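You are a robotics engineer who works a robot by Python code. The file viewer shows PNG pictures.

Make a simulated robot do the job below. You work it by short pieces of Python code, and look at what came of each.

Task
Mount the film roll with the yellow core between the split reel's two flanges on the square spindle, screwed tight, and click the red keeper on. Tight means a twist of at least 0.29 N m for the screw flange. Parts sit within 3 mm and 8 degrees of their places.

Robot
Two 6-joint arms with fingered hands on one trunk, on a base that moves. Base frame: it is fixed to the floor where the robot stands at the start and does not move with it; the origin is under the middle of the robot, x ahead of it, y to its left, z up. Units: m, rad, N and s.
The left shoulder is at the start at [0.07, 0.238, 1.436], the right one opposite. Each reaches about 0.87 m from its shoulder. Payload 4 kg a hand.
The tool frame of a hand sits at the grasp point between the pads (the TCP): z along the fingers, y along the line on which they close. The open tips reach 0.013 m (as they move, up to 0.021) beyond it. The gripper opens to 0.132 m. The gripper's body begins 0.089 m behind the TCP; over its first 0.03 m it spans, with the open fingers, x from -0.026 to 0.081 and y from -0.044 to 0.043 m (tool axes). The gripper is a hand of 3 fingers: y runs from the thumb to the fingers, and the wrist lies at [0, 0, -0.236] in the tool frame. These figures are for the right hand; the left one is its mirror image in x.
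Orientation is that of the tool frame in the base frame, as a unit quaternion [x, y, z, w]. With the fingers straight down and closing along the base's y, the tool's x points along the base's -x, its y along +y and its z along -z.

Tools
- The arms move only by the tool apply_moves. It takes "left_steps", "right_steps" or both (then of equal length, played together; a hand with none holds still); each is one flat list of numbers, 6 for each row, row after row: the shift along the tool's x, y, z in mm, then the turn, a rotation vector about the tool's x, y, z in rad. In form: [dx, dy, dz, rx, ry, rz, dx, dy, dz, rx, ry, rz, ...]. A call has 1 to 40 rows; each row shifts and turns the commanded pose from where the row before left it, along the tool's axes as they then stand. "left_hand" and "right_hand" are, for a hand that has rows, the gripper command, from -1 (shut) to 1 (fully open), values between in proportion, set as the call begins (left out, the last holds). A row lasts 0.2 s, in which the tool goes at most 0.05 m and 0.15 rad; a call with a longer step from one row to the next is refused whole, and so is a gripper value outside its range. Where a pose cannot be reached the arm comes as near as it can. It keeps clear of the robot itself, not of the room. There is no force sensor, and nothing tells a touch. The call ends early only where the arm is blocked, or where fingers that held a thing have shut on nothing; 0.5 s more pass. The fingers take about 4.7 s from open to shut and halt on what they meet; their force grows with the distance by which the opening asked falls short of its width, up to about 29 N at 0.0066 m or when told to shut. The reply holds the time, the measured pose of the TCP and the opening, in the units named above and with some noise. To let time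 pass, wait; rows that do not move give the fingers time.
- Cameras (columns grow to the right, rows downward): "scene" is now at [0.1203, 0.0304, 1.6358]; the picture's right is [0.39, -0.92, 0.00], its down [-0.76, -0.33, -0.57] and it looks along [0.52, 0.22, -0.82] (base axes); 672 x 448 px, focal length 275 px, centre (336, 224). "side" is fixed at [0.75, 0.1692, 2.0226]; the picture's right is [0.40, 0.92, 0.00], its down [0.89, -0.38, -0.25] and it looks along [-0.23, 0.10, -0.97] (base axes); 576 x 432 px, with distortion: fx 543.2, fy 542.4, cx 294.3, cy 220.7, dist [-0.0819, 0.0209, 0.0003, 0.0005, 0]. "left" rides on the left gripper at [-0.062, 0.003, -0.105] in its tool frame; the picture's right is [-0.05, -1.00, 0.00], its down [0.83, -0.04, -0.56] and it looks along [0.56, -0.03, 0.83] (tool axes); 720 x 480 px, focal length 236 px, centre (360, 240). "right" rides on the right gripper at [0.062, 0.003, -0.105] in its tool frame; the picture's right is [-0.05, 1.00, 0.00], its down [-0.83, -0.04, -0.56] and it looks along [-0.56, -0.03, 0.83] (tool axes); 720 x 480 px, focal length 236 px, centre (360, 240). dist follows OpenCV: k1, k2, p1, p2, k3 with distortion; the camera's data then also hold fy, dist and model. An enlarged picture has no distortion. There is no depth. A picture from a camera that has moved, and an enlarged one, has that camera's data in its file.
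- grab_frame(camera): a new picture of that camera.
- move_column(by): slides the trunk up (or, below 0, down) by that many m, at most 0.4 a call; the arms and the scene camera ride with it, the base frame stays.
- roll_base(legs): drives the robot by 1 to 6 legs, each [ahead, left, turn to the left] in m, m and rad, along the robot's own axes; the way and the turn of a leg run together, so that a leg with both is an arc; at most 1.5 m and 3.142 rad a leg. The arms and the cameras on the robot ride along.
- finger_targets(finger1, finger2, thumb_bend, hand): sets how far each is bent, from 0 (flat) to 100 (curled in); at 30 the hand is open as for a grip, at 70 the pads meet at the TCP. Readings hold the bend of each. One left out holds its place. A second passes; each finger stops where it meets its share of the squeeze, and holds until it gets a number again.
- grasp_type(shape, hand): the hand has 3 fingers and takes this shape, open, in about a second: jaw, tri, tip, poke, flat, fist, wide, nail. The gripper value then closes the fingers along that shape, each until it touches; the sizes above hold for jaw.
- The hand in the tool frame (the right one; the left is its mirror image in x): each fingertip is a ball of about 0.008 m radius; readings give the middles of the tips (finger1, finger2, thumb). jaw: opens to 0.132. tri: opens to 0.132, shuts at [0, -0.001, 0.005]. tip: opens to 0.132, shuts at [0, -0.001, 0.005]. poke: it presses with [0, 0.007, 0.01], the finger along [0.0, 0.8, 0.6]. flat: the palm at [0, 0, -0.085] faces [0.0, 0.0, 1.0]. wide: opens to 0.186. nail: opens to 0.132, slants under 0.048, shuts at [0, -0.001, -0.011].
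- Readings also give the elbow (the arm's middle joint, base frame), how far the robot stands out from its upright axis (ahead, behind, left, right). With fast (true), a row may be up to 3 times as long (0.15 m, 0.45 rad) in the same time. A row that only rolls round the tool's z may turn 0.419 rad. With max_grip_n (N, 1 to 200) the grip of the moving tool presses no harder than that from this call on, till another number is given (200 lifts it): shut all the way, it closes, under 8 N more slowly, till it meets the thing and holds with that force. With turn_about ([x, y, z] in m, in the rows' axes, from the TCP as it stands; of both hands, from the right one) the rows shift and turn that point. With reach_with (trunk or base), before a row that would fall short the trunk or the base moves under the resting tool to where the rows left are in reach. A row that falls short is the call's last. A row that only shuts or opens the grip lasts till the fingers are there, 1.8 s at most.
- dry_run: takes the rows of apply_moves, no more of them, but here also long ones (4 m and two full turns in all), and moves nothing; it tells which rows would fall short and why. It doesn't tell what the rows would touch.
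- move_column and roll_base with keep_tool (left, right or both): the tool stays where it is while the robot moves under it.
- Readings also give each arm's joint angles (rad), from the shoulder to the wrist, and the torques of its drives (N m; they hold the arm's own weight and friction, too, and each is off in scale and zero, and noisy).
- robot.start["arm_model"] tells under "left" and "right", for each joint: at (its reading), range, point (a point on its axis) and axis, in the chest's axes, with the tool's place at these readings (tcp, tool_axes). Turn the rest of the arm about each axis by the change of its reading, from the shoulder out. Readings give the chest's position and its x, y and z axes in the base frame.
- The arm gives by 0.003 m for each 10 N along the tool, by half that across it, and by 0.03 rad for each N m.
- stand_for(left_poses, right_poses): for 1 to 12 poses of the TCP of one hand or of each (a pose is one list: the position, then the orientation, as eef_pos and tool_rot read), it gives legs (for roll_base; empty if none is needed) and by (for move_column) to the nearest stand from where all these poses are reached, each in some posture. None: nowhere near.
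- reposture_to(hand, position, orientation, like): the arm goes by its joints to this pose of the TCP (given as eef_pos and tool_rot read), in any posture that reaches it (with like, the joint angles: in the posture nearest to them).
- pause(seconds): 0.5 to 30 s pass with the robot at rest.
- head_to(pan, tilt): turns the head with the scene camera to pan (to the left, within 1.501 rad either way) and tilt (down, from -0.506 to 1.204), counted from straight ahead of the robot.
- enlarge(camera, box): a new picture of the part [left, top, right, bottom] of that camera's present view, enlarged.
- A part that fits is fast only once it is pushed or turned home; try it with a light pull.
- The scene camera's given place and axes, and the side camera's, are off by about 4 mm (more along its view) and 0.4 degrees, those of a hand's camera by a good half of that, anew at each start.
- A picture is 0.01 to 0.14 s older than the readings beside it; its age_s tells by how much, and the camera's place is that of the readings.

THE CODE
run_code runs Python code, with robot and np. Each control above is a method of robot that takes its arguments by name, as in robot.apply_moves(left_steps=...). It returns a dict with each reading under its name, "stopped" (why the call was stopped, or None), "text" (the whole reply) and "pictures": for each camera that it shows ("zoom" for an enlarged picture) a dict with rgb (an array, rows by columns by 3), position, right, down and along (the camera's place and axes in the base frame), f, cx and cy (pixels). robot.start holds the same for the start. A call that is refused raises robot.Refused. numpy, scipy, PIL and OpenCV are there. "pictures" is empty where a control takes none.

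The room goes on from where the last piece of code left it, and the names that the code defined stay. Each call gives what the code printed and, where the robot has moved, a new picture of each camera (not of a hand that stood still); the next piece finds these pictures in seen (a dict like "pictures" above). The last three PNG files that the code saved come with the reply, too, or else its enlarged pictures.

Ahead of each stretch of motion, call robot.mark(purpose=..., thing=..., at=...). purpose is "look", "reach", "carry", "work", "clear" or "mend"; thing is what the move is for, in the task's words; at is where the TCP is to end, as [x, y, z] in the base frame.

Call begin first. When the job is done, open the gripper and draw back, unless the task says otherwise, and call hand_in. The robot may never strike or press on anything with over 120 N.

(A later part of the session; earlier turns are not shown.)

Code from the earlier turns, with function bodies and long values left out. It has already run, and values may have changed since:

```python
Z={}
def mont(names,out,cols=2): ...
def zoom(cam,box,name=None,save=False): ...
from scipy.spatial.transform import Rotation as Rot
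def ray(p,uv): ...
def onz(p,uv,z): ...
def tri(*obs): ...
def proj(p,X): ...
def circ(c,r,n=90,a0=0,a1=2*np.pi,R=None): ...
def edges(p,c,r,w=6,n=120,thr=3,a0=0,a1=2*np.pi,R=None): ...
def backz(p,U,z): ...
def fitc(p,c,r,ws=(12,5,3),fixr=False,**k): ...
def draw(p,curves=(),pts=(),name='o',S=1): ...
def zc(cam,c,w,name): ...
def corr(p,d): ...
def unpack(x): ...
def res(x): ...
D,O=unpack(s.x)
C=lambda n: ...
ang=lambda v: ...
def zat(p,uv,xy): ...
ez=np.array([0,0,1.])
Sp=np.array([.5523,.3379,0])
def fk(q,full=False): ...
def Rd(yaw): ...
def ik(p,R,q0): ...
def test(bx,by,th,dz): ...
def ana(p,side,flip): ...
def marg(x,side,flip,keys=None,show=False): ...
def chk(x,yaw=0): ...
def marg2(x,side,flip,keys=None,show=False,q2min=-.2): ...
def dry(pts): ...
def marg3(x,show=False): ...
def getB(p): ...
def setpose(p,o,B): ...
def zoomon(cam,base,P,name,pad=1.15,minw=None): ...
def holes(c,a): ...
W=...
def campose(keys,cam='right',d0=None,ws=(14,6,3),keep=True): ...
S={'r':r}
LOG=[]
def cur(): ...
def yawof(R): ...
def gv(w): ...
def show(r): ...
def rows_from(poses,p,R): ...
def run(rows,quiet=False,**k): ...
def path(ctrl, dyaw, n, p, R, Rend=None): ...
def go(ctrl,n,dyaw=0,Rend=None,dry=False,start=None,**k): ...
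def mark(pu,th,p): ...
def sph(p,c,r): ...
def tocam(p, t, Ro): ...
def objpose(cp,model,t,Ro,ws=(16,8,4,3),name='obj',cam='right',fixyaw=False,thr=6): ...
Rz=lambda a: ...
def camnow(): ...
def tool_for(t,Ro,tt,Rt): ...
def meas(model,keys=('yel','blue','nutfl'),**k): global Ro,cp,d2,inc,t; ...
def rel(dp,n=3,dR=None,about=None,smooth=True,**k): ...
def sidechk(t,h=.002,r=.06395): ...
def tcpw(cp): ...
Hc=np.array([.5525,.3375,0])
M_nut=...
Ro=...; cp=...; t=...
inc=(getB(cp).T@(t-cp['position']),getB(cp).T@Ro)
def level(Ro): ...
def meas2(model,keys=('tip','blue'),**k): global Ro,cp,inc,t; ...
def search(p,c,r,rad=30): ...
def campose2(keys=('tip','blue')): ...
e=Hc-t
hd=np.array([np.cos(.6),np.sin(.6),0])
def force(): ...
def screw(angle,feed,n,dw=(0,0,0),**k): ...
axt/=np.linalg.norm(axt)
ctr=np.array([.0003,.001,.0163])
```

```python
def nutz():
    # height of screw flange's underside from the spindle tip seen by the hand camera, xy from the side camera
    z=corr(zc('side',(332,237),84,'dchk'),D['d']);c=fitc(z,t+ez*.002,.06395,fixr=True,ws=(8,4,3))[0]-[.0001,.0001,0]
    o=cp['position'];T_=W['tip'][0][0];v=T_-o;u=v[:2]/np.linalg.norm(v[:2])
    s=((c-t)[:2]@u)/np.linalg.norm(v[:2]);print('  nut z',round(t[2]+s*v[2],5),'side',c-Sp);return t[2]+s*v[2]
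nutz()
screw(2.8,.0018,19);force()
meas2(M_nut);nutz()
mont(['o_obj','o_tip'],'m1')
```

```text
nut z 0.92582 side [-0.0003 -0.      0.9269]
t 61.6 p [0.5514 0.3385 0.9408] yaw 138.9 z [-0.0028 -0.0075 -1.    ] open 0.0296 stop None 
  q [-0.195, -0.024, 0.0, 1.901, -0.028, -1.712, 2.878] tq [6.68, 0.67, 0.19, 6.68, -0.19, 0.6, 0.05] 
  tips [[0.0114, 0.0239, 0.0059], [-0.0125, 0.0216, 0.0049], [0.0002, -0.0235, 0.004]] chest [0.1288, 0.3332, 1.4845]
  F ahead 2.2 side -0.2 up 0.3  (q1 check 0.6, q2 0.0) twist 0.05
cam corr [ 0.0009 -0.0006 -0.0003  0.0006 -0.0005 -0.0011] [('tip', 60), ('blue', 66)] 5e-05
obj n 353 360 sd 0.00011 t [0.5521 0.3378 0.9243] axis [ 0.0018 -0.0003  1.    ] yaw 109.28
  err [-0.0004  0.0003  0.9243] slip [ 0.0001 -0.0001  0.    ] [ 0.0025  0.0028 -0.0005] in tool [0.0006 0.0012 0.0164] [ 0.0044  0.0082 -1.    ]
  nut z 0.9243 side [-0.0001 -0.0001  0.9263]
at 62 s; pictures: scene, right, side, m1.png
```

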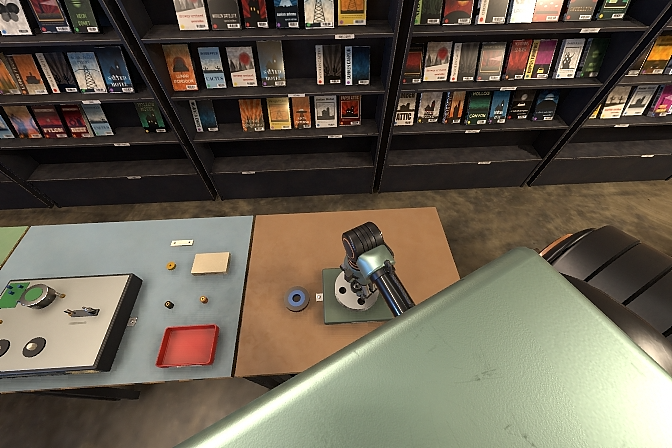

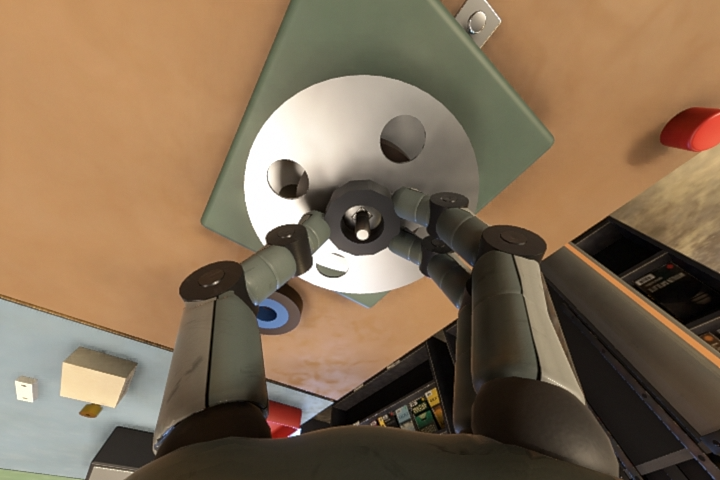

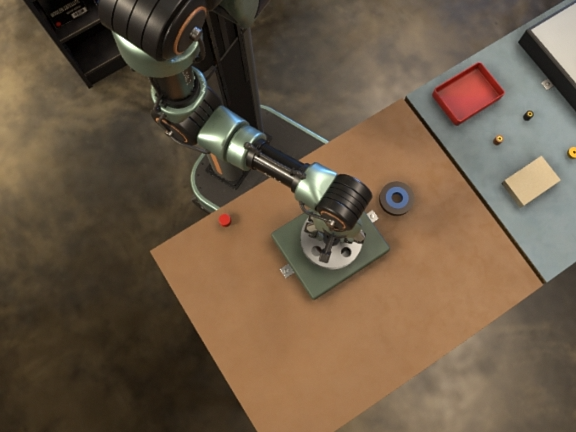

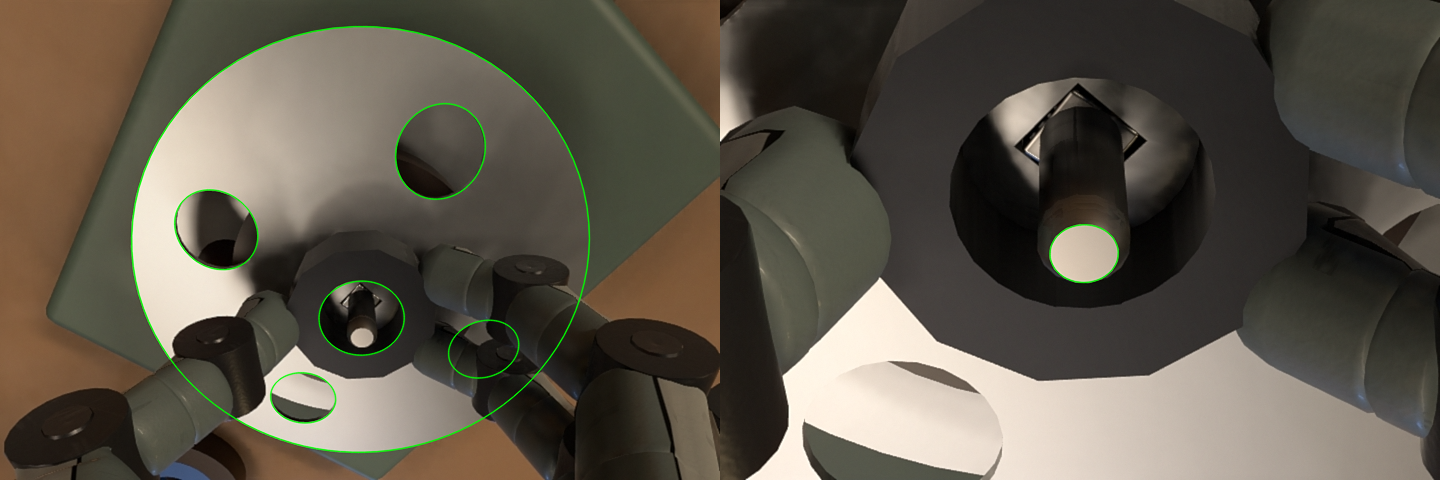

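```python
def rewind(total):
    global inc
    mark('work','screw flange',cur()[0])
    m=int(np.ceil((total-.29)/.415));a=(total-.29)/m
    rows=[0]*12+[0,0,-2,0,0,0]+[0,0,-1,0,0,-.145]+[0,0,0,0,0,-a]*m+[0,0,1.5,0,0,-.145]
    run(rows,right_hand=gv(.056))
    c=camnow();inc=(getB(c).T@(t-c['position']),getB(c).T@Ro)
    meas2(M_nut);return nutz()
zn=rewind(np.radians(330))
mont(['o_obj','o_tip'],'m1')
```

```text
t 66.6 p [0.5543 0.3392 0.9427] yaw 109.3 z [ 0.0031 -0.0095 -1.    ] open 0.0559 stop None 
  q [-0.194, -0.024, 0.0, 1.901, -0.033, -1.71, -2.889] tq [5.39, 0.75, 0.1, 5.92, -0.06, -0.02, 0.04] 
  tips [[0.0115, 0.0365, 0.0046], [-0.0121, 0.0365, 0.0058], [-0.0004, -0.0377, 0.0052]] chest [0.1307, 0.3326, 1.4853]
cam corr [ 0.0005 -0.0001 -0.0008 -0.0009  0.0002  0.0005] [('tip', 60), ('blue', 120)] 6e-05
obj n 344 359 sd 0.00011 t [0.5521 0.3381 0.9239] axis [ 0.0004 -0.0024  1.    ] yaw 109.45
  err [-0.0004  0.0006  0.9239] slip [-0.0005  0.0005  0.0005] [-0.0024 -0.0023  0.0025] in tool [-0.0006  0.0027  0.0168] [ 0.0137  0.0017 -0.9999]
  nut z 0.9242 side [-0.0003 -0.      0.9259]
at 67 s; pictures: scene, right, side, m1.png
```

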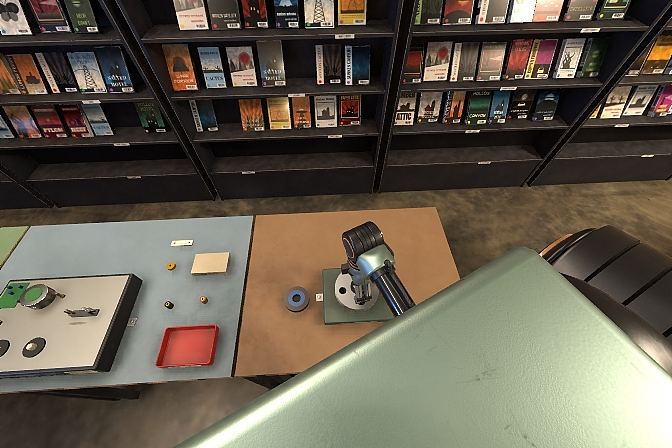

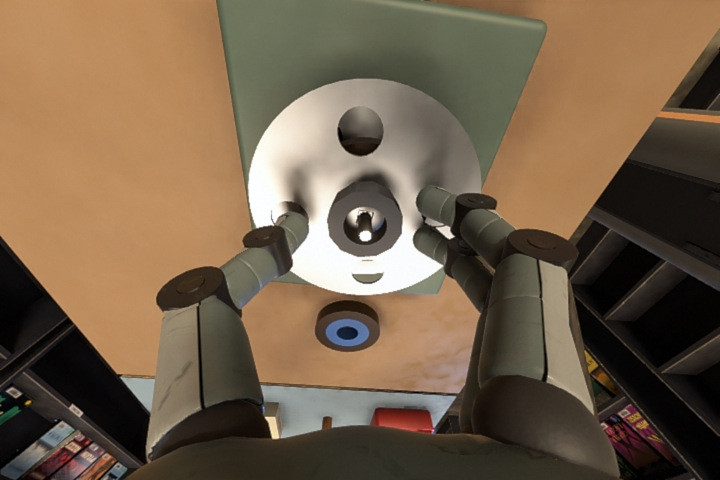

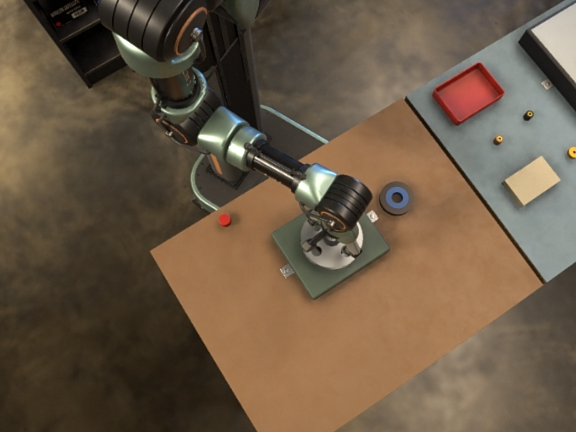

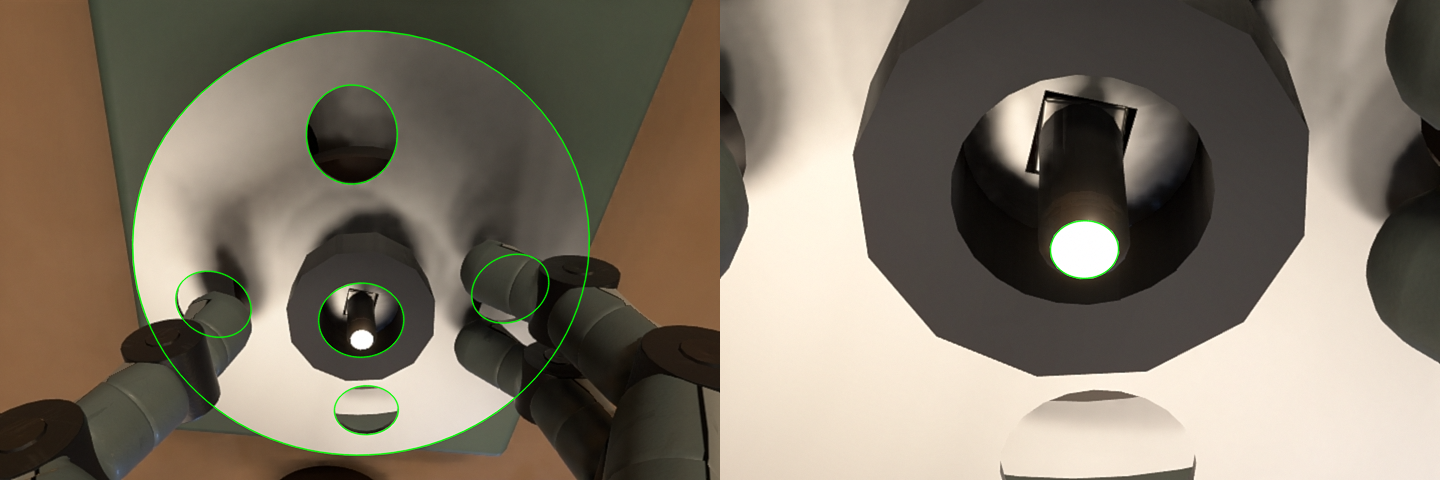

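```python
def regrip(n=20):
    pw,Rw=tcpw(cp);v=Rw.T@(t-pw)-[.0004,.0011,.0163];p,R=cur()
    dn=.5*(R.T@-ez+Rw.T@-Ro[:,2]);rv=np.cross([0,0,1],dn)
    run([v[0]*700,v[1]*700,v[2]*1000,rv[0],rv[1],0]+[0]*6,right_hand=-1,max_grip_n=n);force()
    c=camnow();global inc;inc=(getB(c).T@(t-c['position']),getB(c).T@Ro)
    meas2(M_nut)
    global axt,ctr
    pw,Rw=tcpw(cp);p,R=cur();ctr=Rw.T@(t-pw)-[.0002,.0002,0];axt=.5*(R.T@-ez+Rw.T@-Ro[:,2]);axt/=np.linalg.norm(axt);print(ctr,axt)
regrip()
if S['r']['right_opening']<.034 and np.linalg.norm(ctr[:2])<.003:
    screw(4.3,.002,29);force();meas2(M_nut);nutz()
mont(['o_obj','o_tip'],'m1')
```

```text
t 67.5 p [0.5522 0.3395 0.9409] yaw 109.1 z [ 0.0023  0.0033 -1.    ] open 0.0375 stop None 
  q [-0.199, -0.021, 0.0, 1.904, -0.019, -1.702, -2.883] tq [4.5, 0.59, 0.19, 5.15, -0.14, -0.04, 0.02] 
  tips [[0.0124, 0.0278, 0.0059], [-0.0118, 0.0275, 0.0049], [0.0006, -0.0265, 0.0038]] chest [0.1304, 0.3325, 1.4854]
  F ahead -0.4 side -0.0 up -2.8  (q1 check 0.7, q2 -0.1) twist 0.02
cam corr [ 0.0013  0.0009  0.      0.0005 -0.0008 -0.0005] [('tip', 60), ('blue', 120)] 5e-05
obj n 344 353 sd 0.00012 t [0.5521 0.3381 0.9239] axis [ 0.0005 -0.0013  1.    ] yaw 109.39
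  err [-0.0004  0.0006  0.9239] slip [-0.0014 -0.0011  0.    ] [ 0.0013  0.0012 -0.0005] in tool [0.0012 0.0013 0.0159] [ 0.0006  0.0001 -1.    ]
[0.001  0.0011 0.0159] [0.0008 0.0016 1.    ]
at 67 s; pictures: scene, right, side, m1.png
```

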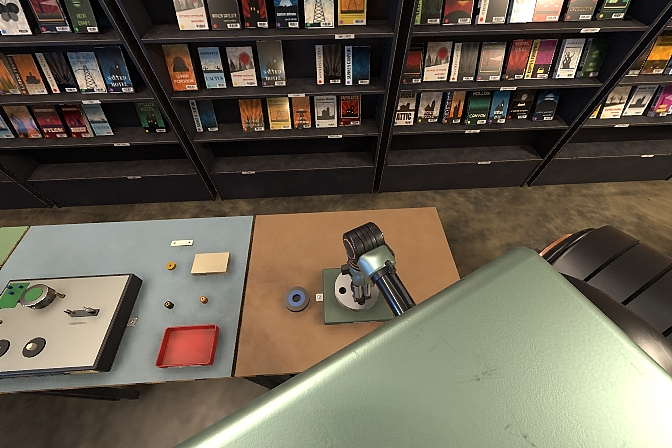

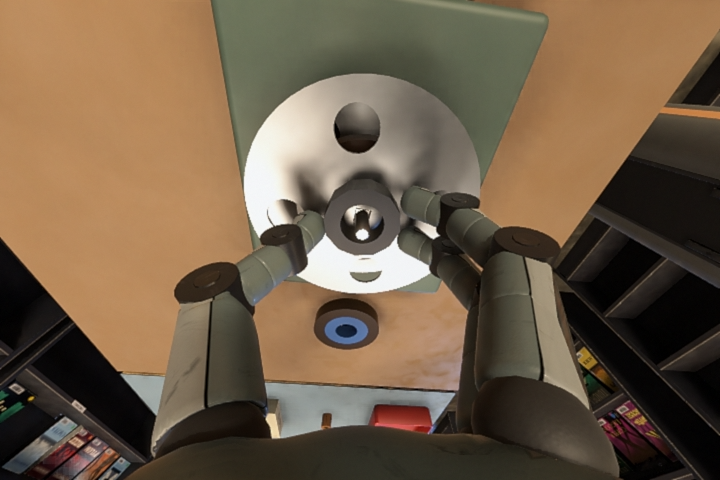

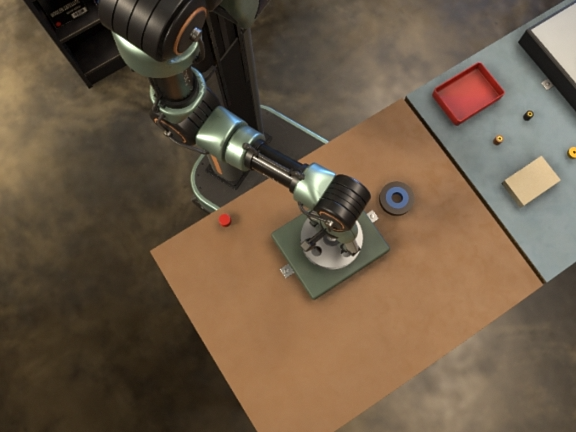

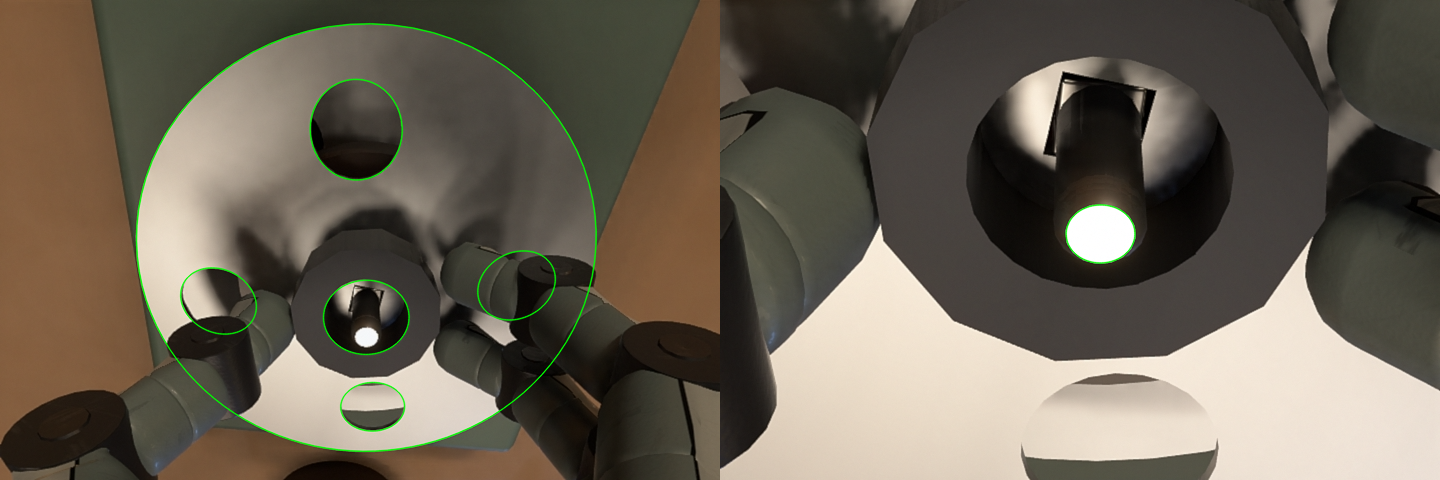

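```python
def setaxis():
    global axt,ctr
    pw,Rw=tcpw(cp);p,R=cur();ctr=Rw.T@(t-pw)-[.0002,.0002,0];axt=.5*(R.T@-ez+Rw.T@-Ro[:,2]);axt/=np.linalg.norm(axt);print(ctr,axt)
run([0]*6,right_hand=-1);force();meas2(M_nut);setaxis()
if S['r']['right_opening']<.034 and np.linalg.norm(ctr[:2])<.003:
    screw(4.3,.002,29);force();meas2(M_nut);nutz()
mont(['o_obj','o_tip'],'m1')
```

```text
t 68.2 p [0.5538 0.3401 0.9393] yaw 109.1 z [ 0.0023  0.0033 -1.    ] open 0.0319 stop None 
  q [-0.199, -0.021, 0.0, 1.904, -0.017, -1.7, -2.883] tq [3.76, 0.54, 0.11, 5.22, -0.18, -0.51, -0.02] 
  tips [[0.0123, 0.0256, 0.0041], [-0.0115, 0.0232, 0.0051], [0.0004, -0.0229, 0.0039]] chest [0.1312, 0.3328, 1.4853]
  F ahead -2.3 side -0.2 up -1.2  (q1 check 0.6, q2 -0.1) twist -0.02
cam corr [ 0.001  -0.0003 -0.0008  0.0009 -0.0001  0.0003] [('tip', 60), ('blue', 120)] 5e-05
obj n 349 357 sd 0.00012 t [0.5521 0.338  0.9241] axis [-0.0007 -0.0011  1.    ] yaw 109.44
  err [-0.0004  0.0005  0.9241] slip [-0.0009 -0.0003  0.0004] [0.0009 0.0005 0.0006] in tool [0.0012 0.0023 0.0155] [ 0.0001 -0.0008 -1.    ]
[0.001  0.0021 0.0155] [0.0011 0.002  1.    ]
t 74.5 p [0.5485 0.3379 0.9395] yaw -137.5 z [-0.0026  0.0011 -1.    ] open 0.0323 stop None 
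  q [-0.209, -0.021, 0.0, 1.906, -0.017, -1.696, 1.422] tq [5.27, -0.08, 0.18, 5.44, 0.04, 0.25, 0.04] 
  tips [[0.0116, 0.0265, 0.0045], [-0.0118, 0.0228, 0.004], [0.0004, -0.0229, 0.0039]] chest [0.1302, 0.3321, 1.4854]
  F ahead 0.8 side 0.7 up -2.7  (q1 check 0.8, q2 -0.7) twist 0.04
cam corr [ 0.0002  0.0023 -0.      0.0026  0.0004 -0.0004] [('tip', 54), ('blue', 75)] 6e-05
obj n 326 336 sd 0.00011 t [0.5521 0.3378 0.9229] axis [ 0.0016 -0.0006  1.    ] yaw -136.93
  err [-0.0004  0.0003  0.9229] slip [ 0.0003 -0.0006  0.0002] [ 0.001  -0.0015  0.0071] in tool [0.001  0.0029 0.0152] [ 0.0017 -0.0018 -1.    ]
  nut z 0.92294 side [-0.0002 -0.0001  0.9249]
at 74 s; pictures: scene, right, side, m1.png
```

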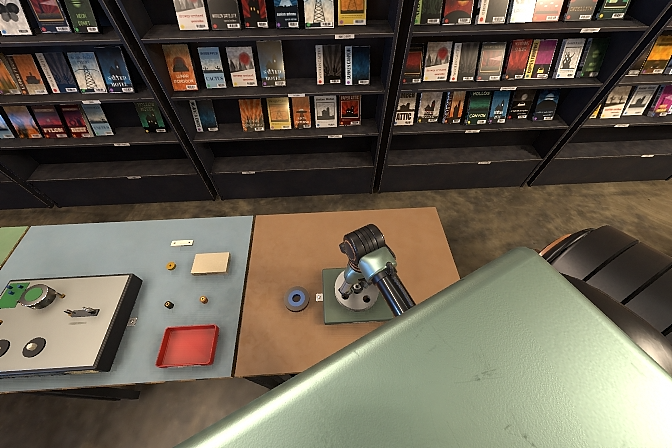

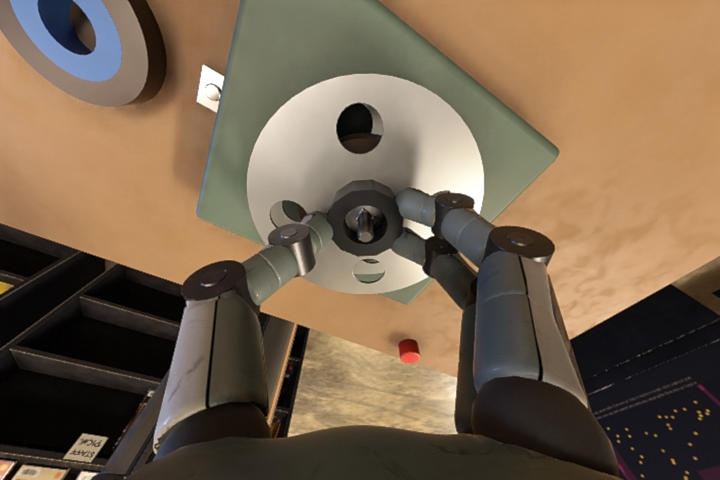

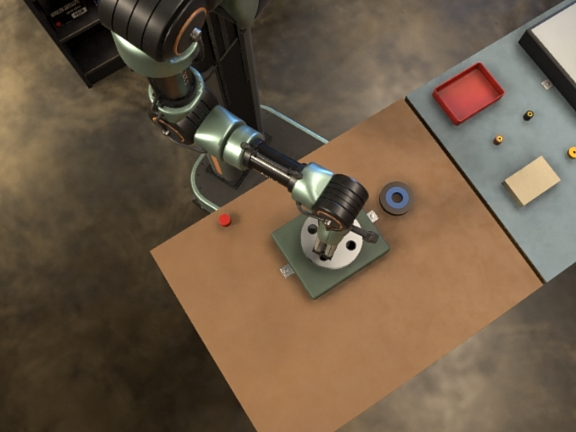

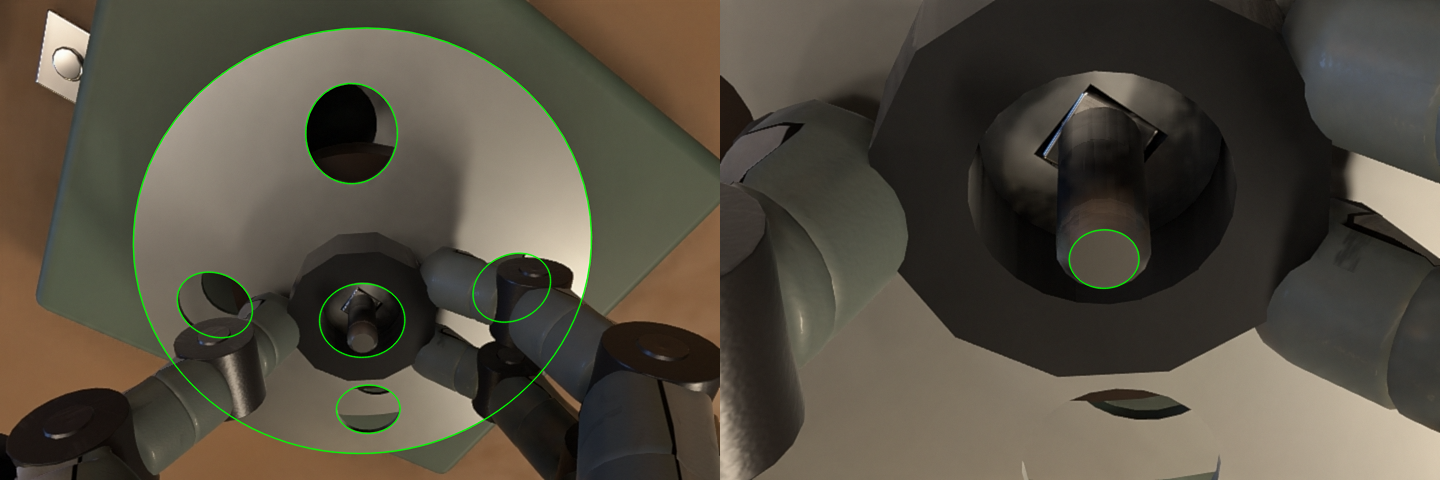

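```python
setaxis();screw(1.46,.0002,10);force();meas2(M_nut);zn=nutz()
def regrip(n=20):
    global inc
    pw,Rw=tcpw(cp);v=Rw.T@(t-pw)-[.0004,.0011,.0163];p,R=cur()
    dn=.5*(R.T@-ez+Rw.T@-Ro[:,2]);rv=np.cross([0,0,1],dn)
    run([v[0]*550,v[1]*550,v[2]*800,rv[0]*.7,rv[1]*.7,0]+[0]*30,right_hand=-1,max_grip_n=n);force()
    c=camnow();inc=(getB(c).T@(t-c['position']),getB(c).T@Ro)
    meas2(M_nut);setaxis()
if S['r']['right_joint torques'][6]<.15:
    rewind(np.radians(330));regrip()
    if S['r']['right_opening']<.034 and np.linalg.norm(ctr[:2])<.004:
        screw(3.0,.001,21);force();meas2(M_nut);nutz()
mont(['o_obj','o_tip'],'m1')
```

```text
[0.0008 0.0027 0.0152] [-0.0003  0.0022  1.    ]
t 76.8 p [0.5524 0.3391 0.9387] yaw 138.7 z [-0.0023  0.0052 -1.    ] open 0.0323 stop None 
  q [-0.201, -0.014, 0.0, 1.899, -0.005, -1.695, 2.887] tq [4.15, 2.63, 0.2, 6.13, -0.95, -0.35, 0.02] 
  tips [[0.0117, 0.0251, 0.0047], [-0.0118, 0.0228, 0.004], [0.0004, -0.0229, 0.0039]] chest [0.1299, 0.3343, 1.4843]
  F ahead -1.6 side -3.3 up 1.3  (q1 check -0.1, q2 2.0) twist 0.02
cam corr [ 0.0021  0.0009 -0.0007  0.0009  0.001   0.0035] [('tip', 60), ('blue', 65)] 7e-05
obj n 345 349 sd 0.00012 t [0.5518 0.3382 0.9218] axis [ 0.0012 -0.0035  1.    ] yaw 139.47
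  err [-0.0007  0.0007  0.9218] slip [ 0.0002  0.0002 -0.0001] [-0.0021  0.0053 -0.0002] in tool [0.001  0.0027 0.0154] [-0.0036  0.0003 -1.    ]
  nut z 0.92236 side [-0.0003 -0.0001  0.9238]
t 81.8 p [0.5534 0.3398 0.9394] yaw 109.0 z [-0.006   0.0019 -1.    ] open 0.0559 stop None 
  q [-0.197, -0.023, 0.0, 1.899, -0.017, -1.705, -2.883] tq [5.38, 0.21, 0.24, 5.64, -0.17, -0.05, 0.02] 
  tips [[0.0125, 0.0351, 0.0049], [-0.0116, 0.0362, 0.0067], [-0.0004, -0.0364, 0.005]] chest [0.1302, 0.3323, 1.4846]
cam corr [ 0.0001  0.0005  0.0001  0.0005  0.     -0.0004] [('tip', 60), ('blue', 120)] 5e-05
obj n 385 393 sd 0.0001 t [0.5521 0.3381 0.9222] axis [-0.0001 -0.0019  1.    ] yaw 139.35
  err [-0.0004  0.0006  0.9222] slip [ 0.0002 -0.0006  0.0002] [ 0.0008  0.0024 -0.0018] in tool [0.0017 0.0005 0.0168] [-0.0003  0.0067 -1.    ]
  nut z 0.92249 side [-0.0002 -0.      0.9242]
t 83.4 p [0.5529 0.3392 0.94  ] yaw 109.2 z [ 0.0016 -0.0012 -1.    ] open 0.0317 stop None 
  q [-0.201, -0.024, 0.0, 1.901, -0.024, -1.696, -2.883] tq [4.87, 0.81, 0.02, 5.86, -0.03, -0.17, 0.0] 
  tips [[0.0114, 0.0249, 0.0041], [-0.0115, 0.0217, 0.0047], [0.0, -0.0246, 0.0041]] chest [0.1306, 0.3325, 1.4846]
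  F ahead -0.9 side 0.4 up -0.1  (q1 check 0.6, q2 0.2) twist 0.00
cam corr [ 0.0007 -0.0008 -0.0006  0.0007 -0.0011 -0.0011] [('tip', 60), ('blue', 120)] 6e-05
obj n 356 369 sd 0.00011 t [0.5521 0.338  0.9222] axis [-0.0017 -0.0019  1.    ] yaw 139.33
  err [-0.0004  0.0005  0.9222] slip [-0.0008  0.0006  0.0007] [0.0002 0.0007 0.0008] in tool [0.001  0.0014 0.0162] [ 0.0034  0.0014 -1.    ]
[0.0008 0.0012 0.0162] [-0.0025 -0.0001  1.    ]
t 88.0 p [0.5516 0.3357 0.9382] yaw -63.4 z [ 0.  0. -1.] open 0.0318 stop None 
  q [-0.211, -0.01, 0.0, 1.908, -0.009, -1.693, 0.133] tq [4.14, -1.33, 0.19, 6.23, 0.83, -0.15, 0.01] 
  tips [[0.0122, 0.0241, 0.0049], [-0.0115, 0.0217, 0.0047], [0.0, -0.0246, 0.0041]] chest [0.1322, 0.3327, 1.4851]
  F ahead -0.8 side 3.9 up 1.0  (q1 check -0.5, q2 -2.0) twist 0.01
cam corr [-0.0005  0.0013  0.0001  0.0004  0.0001  0.    ] [('tip', 58)] 5e-05
obj n 339 361 sd 0.0001 t [0.5525 0.3373 0.9207] axis [-0.0032  0.0015  1.    ] yaw -32.56
  err [ 0.     -0.0002  0.9207] slip [ 0.0002 -0.0003  0.0001] [-0.0008 -0.0016  0.0114] in tool [0.0006 0.0014 0.0161] [ 0.0052  0.0013 -1.    ]
  nut z 0.92189 side [-0.0003  0.      0.9227]
at 88 s; pictures: scene, right, side, m1.png
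```

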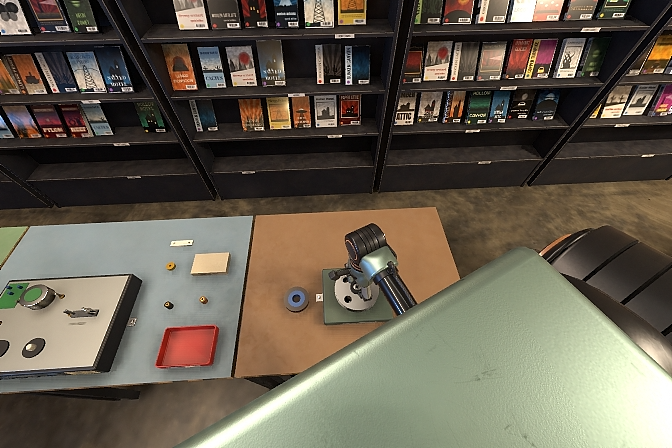

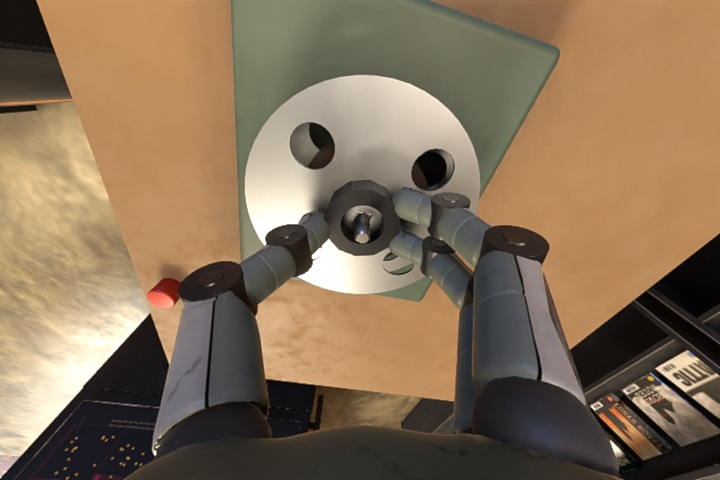

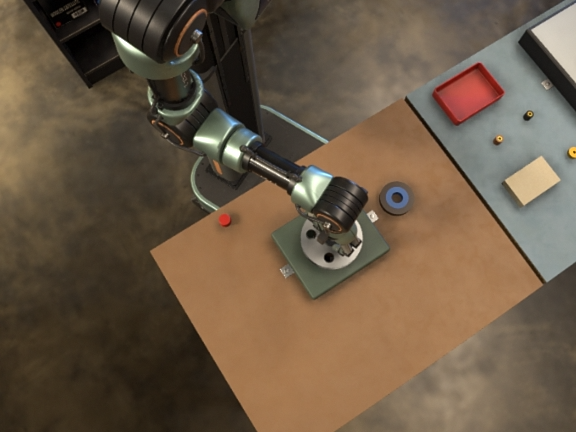

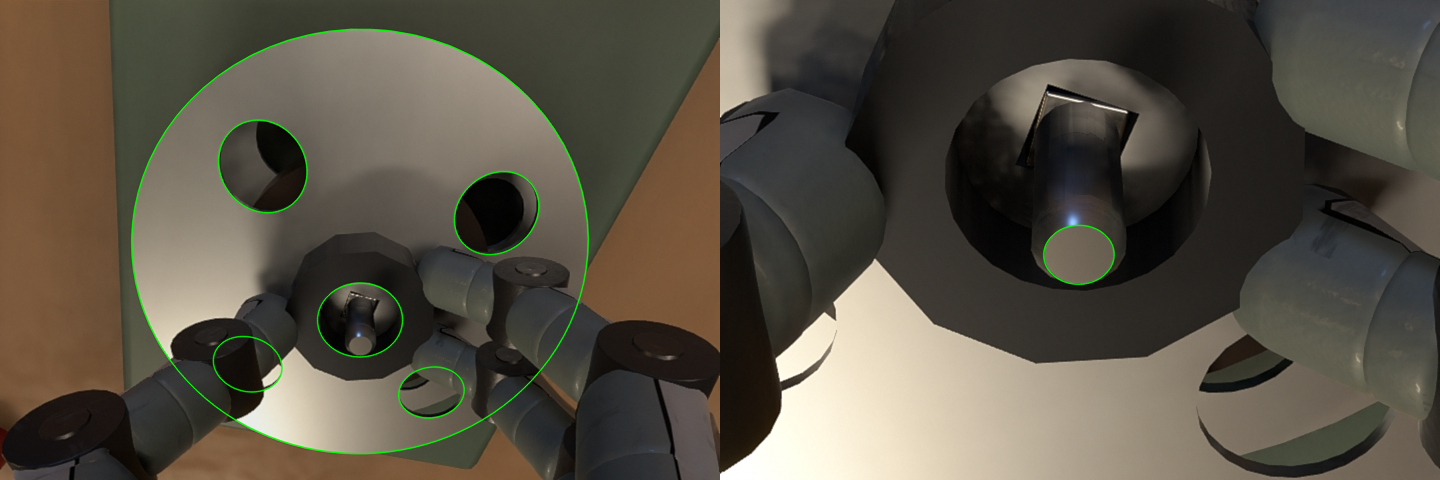

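```python
for a,n in [(1.5,11),(.65,5),(.6,5)]:
    screw(a,a*.00033,n,quiet=True);force();print(S['r']['right_joint angles'][6],S['r']['right_opening'],S['r']['stopped'])
    if S['r']['right_joint torques'][6]>.12 or S['r']['stopped']:break
meas2(M_nut);nutz()
mont(['o_obj','o_tip'],'m1')
```

```text
F ahead 2.7 side 1.7 up 1.8  (q1 check 0.9, q2 -1.1) twist 0.04
1.628 0.0318 None
  F ahead 2.2 side 1.0 up 4.8  (q1 check -0.7, q2 -0.5) twist 0.04
2.272 0.0317 None
  F ahead 0.3 side -0.7 up 6.8  (q1 check 0.7, q2 -0.3) twist -0.02
2.871 0.031 None
cam corr [ 0.0016  0.0003  0.0003  0.002  -0.     -0.0005] [('tip', 60), ('blue', 64)] 6e-05
obj n 334 349 sd 0.0001 t [0.5521 0.3379 0.9206] axis [-0.0003 -0.0031  1.    ] yaw 170.15
  err [-0.0004  0.0004  0.9206] slip [ 0.     -0.0002 -0.0007] [-0.0015 -0.0011 -0.0015] in tool [0.0008 0.0015 0.0168] [ 0.0069  0.0019 -1.    ]
  nut z 0.92079 side [-0.0001 -0.0001  0.9226]
at 94 s; pictures: scene, right, side, m1.png
```

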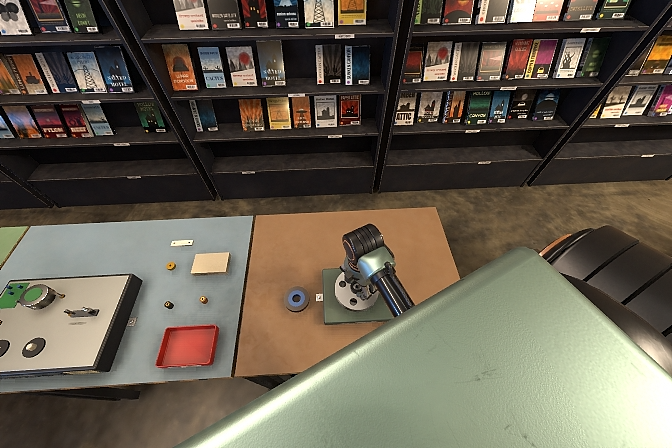

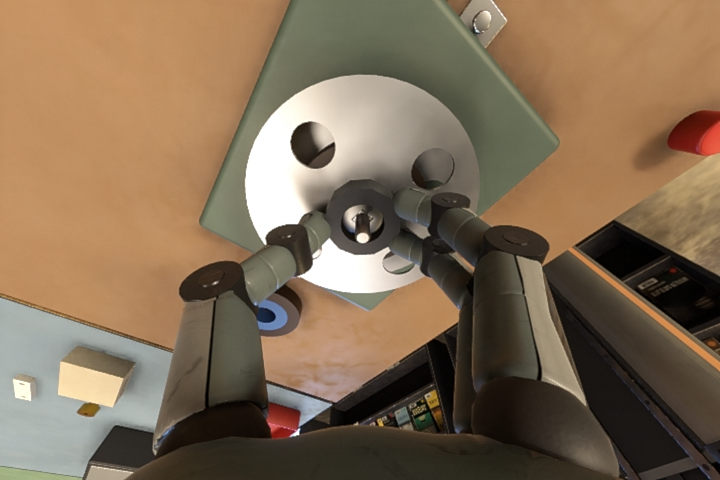

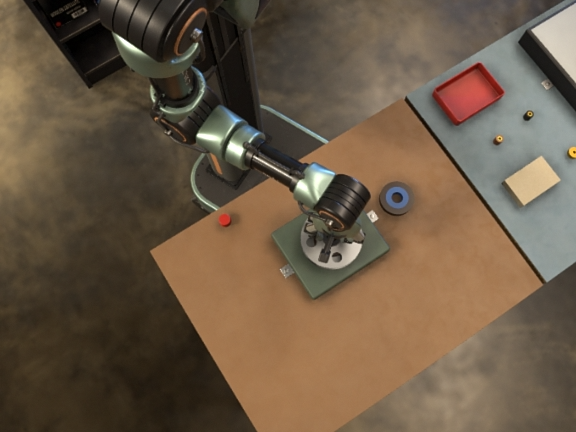

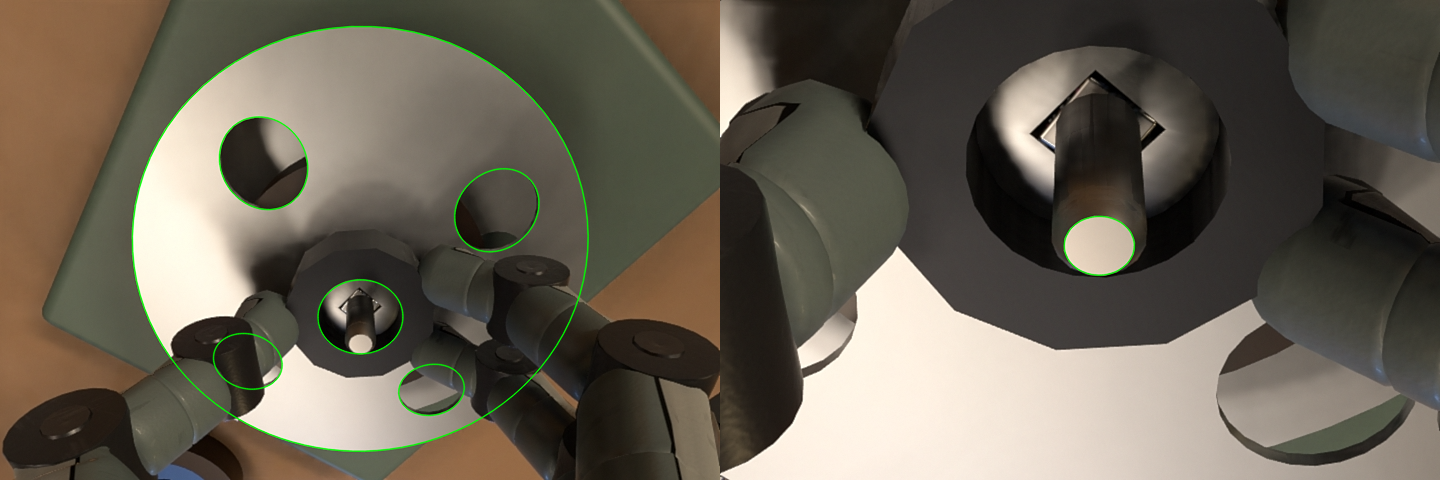

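```python
rewind(np.radians(270));regrip(29)
TW=[]
if S['r']['right_opening']<.034 and np.linalg.norm(ctr[:2])<.004:
    for a,n in [(.74,5),(.44,3),(.44,3),(.44,3),(.44,3),(.44,3)]:
        screw(a,a*.0004,n,quiet=True);force();print(S['r']['right_joint angles'][6],S['r']['right_opening'],S['r']['stopped'])
        if S['r']['right_joint torques'][6]>.12 or S['r']['stopped']:break
    meas2(M_nut);nutz()
mont(['o_obj','o_tip'],'m1')
```

```text
t 99.1 p [0.5524 0.3404 0.9404] yaw 49.3 z [ 0.0063  0.0007 -1.    ] open 0.055 stop None 
  q [-0.202, -0.024, 0.0, 1.906, -0.026, -1.696, -1.84] tq [5.21, 0.43, 0.05, 5.76, -0.08, 0.08, 0.04] 
  tips [[0.012, 0.0351, 0.0059], [-0.012, 0.0354, 0.0062], [-0.0002, -0.037, 0.0037]] chest [0.1302, 0.3332, 1.485]
cam corr [-0.0007  0.0007  0.      0.0002  0.0003  0.0002] [('tip', 60)] 3e-05
obj n 373 385 sd 0.00011 t [0.5526 0.3382 0.9199] axis [ 0.0016 -0.0017  1.    ] yaw 171.27
  err [0.0001 0.0007 0.9199] slip [ 0.0013 -0.0004 -0.0007] [ 0.0019 -0.0013  0.0193] in tool [ 0.0014 -0.0008  0.0196] [-0.0032 -0.0045 -1.    ]
  nut z 0.92078 side [-0.0002  0.      0.9219]
t 100.6 p [0.5533 0.3364 0.9381] yaw 49.2 z [-0.0028 -0.0035 -1.    ] open 0.0306 stop None 
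  q [-0.197, -0.014, 0.0, 1.895, -0.012, -1.698, -1.834] tq [5.04, 0.58, 0.07, 6.45, -0.17, -0.01, -0.01] 
  tips [[0.0115, 0.0233, 0.004], [-0.0127, 0.0217, 0.0049], [0.0, -0.0251, 0.0041]] chest [0.1305, 0.333, 1.485]
  F ahead -0.2 side -0.2 up 1.3  (q1 check 0.0, q2 -0.1) twist -0.01
cam corr [-0.0006 -0.0002 -0.0008 -0.0003  0.0004  0.0001] [('tip', 60)] 4e-05
obj n 336 343 sd 9e-05 t [0.5524 0.338  0.9203] axis [ 0.0002 -0.0014  1.    ] yaw 170.97
  err [-0.0001  0.0005  0.9203] slip [0.0005 0.0001 0.0012] [-0.0003  0.0018 -0.0053] in tool [-0.      0.0009  0.0167] [ 0.0059  0.0016 -1.    ]
[-0.0002  0.0007  0.0167] [-0.0052 -0.0007  1.    ]
  F ahead 0.5 side 4.1 up 1.0  (q1 check -0.3, q2 -1.5) twist 0.08
-1.093 0.0306 None
  F ahead 1.3 side 5.0 up -2.9  (q1 check 0.8, q2 -2.8) twist -0.01
-0.654 0.0306 None
  F ahead 3.1 side 4.3 up -3.3  (q1 check 1.0, q2 -2.4) twist 0.02
-0.211 0.0306 None
  F ahead 4.5 side 6.0 up -4.0  (q1 check 0.7, q2 -2.5) twist 0.04
0.225 0.0306 None
  F ahead 4.7 side 3.3 up -1.2  (q1 check 0.5, q2 -1.7) twist 0.55
0.654 0.0308 None
cam corr [ 0.0004  0.0015 -0.0005  0.0006 -0.0001  0.0001] [('tip', 60)] 5e-05
obj n 350 362 sd 0.00012 t [0.5521 0.3373 0.9193] axis [0.0015 0.0025 1.    ] yaw 35.91
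  err [-0.0004 -0.0002  0.9193] slip [-0.0001 -0.0018  0.0002] [-0.001   0.0033  0.1305] in tool [-0.0018  0.0009  0.0165] [ 0.0087  0.0037 -1.    ]
  nut z 0.92011 side [-0.0003 -0.      0.9213]
at 106 s; pictures: scene, right, side, m1.png
```

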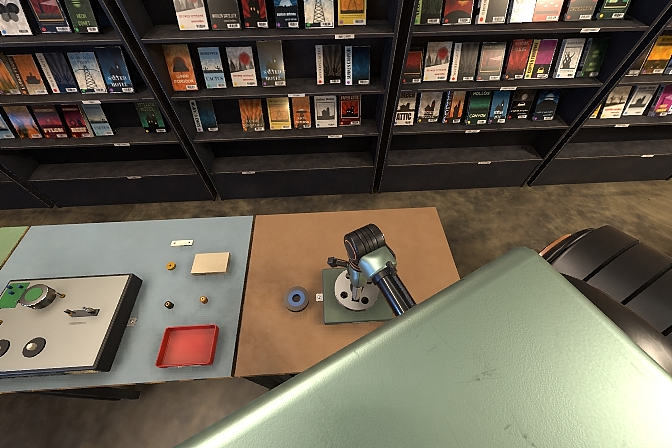

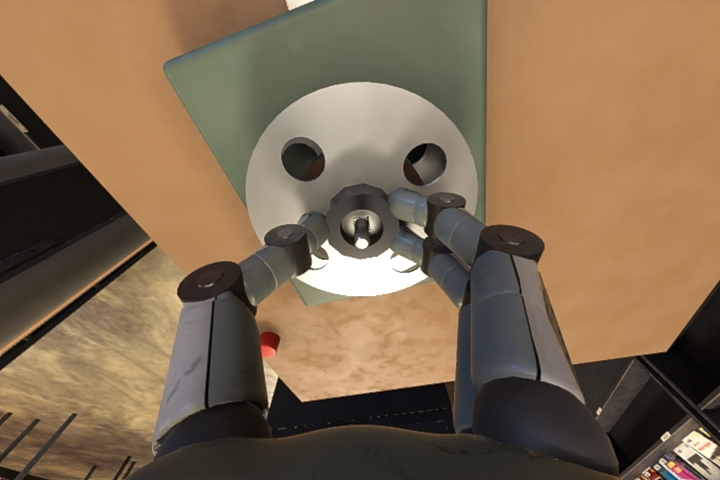

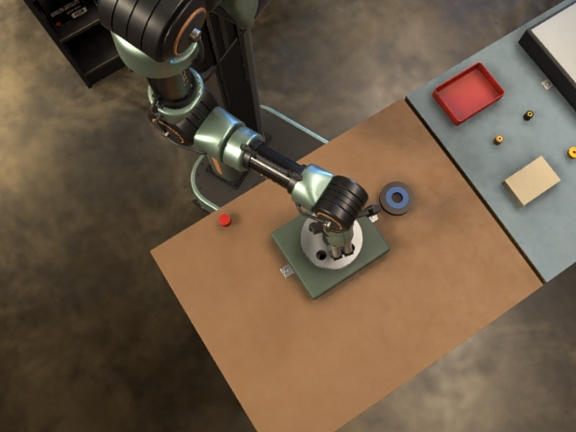

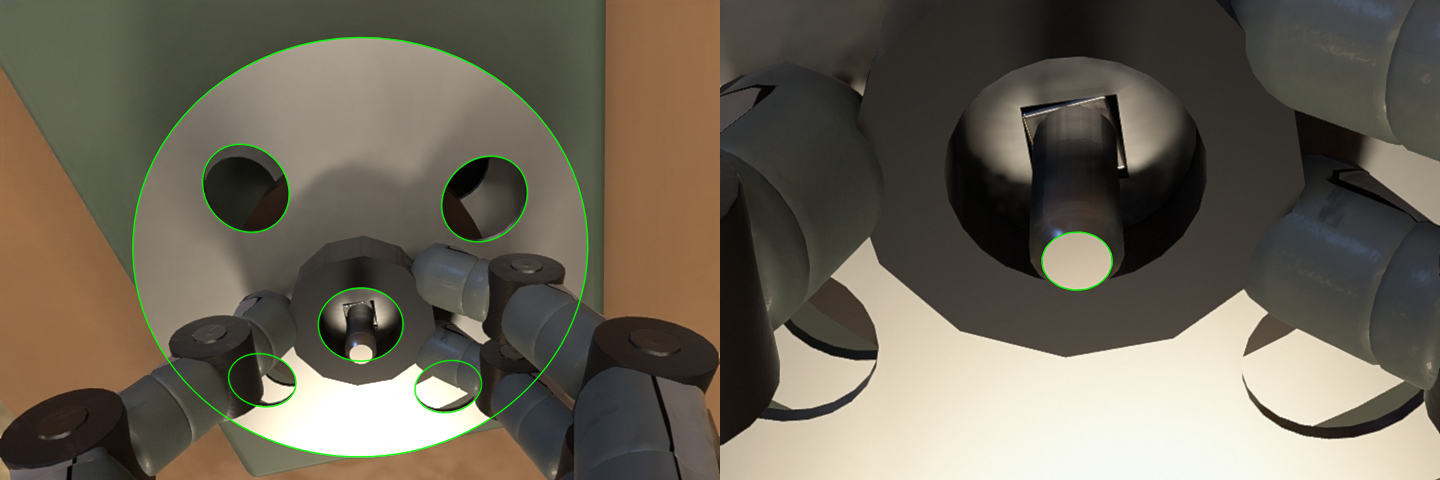

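```python
r=robot.pause(seconds=.5);S['r']=r;show(r);force()
print('free twist readings',np.mean([x['right_joint torques'][6] for x in LOG[:-1]]),np.std([x['right_joint torques'][6] for x in LOG[:-1]]))
meas2(M_nut)
z=setpose(zc('right',proj(cp,Sp+ez*.932),45,'sq'),cp['position'],getB(cp))
def sq(c,s,a):return circ(c,s/np.sqrt(2),4,np.radians(a+45),np.radians(a+405))
draw(z,[],name='o',S=2);mont(['o'],'m1',1)
for a0 in (54,144,234,324):
    for zz in [setpose(Z['z_obj'],cp['position'],getB(cp))]:
        c=holes(Sp+ez*.904,a0-5)[0]
        try:
            c2,rr,U,sd_=fitc(zz,c,.01084,fixr=True,ws=(6,4,3));print(a0,ang(c2-Sp)%90-45,len(U),np.linalg.norm((c2-Sp)[:2]))
        except Exception as ex:print(a0,'none')
```

```text
t 106.3 p [0.5515 0.3379 0.9371] yaw -93.2 z [ 0.003   0.0056 -1.    ] open 0.0308 stop None 
  q [-0.204, -0.017, 0.0, 1.897, -0.014, -1.688, 0.653] tq [7.22, -0.89, 0.14, 7.0, 0.53, 1.13, 0.51] 
  tips [[0.0117, 0.0218, 0.0051], [-0.0126, 0.0217, 0.0054], [0.0, -0.0251, 0.0041]] chest [0.13, 0.3317, 1.4853]
  F ahead 4.4 side 2.7 up -0.2  (q1 check 0.1, q2 -1.5) twist 0.51
free twist readings 0.008297872340425533 0.03191205661149391
cam corr [ 0.0004  0.0015 -0.0006  0.0006 -0.0002  0.0001] [('tip', 60)] 5e-05
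obj n 353 361 sd 0.00011 t [0.5521 0.3373 0.9192] axis [0.0014 0.0012 1.    ] yaw 35.97
  err [-0.0004 -0.0002  0.9192] slip [ 0. -0. -0.] [ 0.0009 -0.0007  0.0004] in tool [-0.0018  0.001   0.0165] [ 0.0075  0.0037 -1.    ]
54 2.124108298813681 26 0.042470464984440834
144 2.4589633573449703 87 0.0425553459641321
234 0.922021168918775 34 0.043192831662058694
324 4.282791919997592 24 0.043492363572238034
at 106 s; pictures: scene, side, m1.png
```

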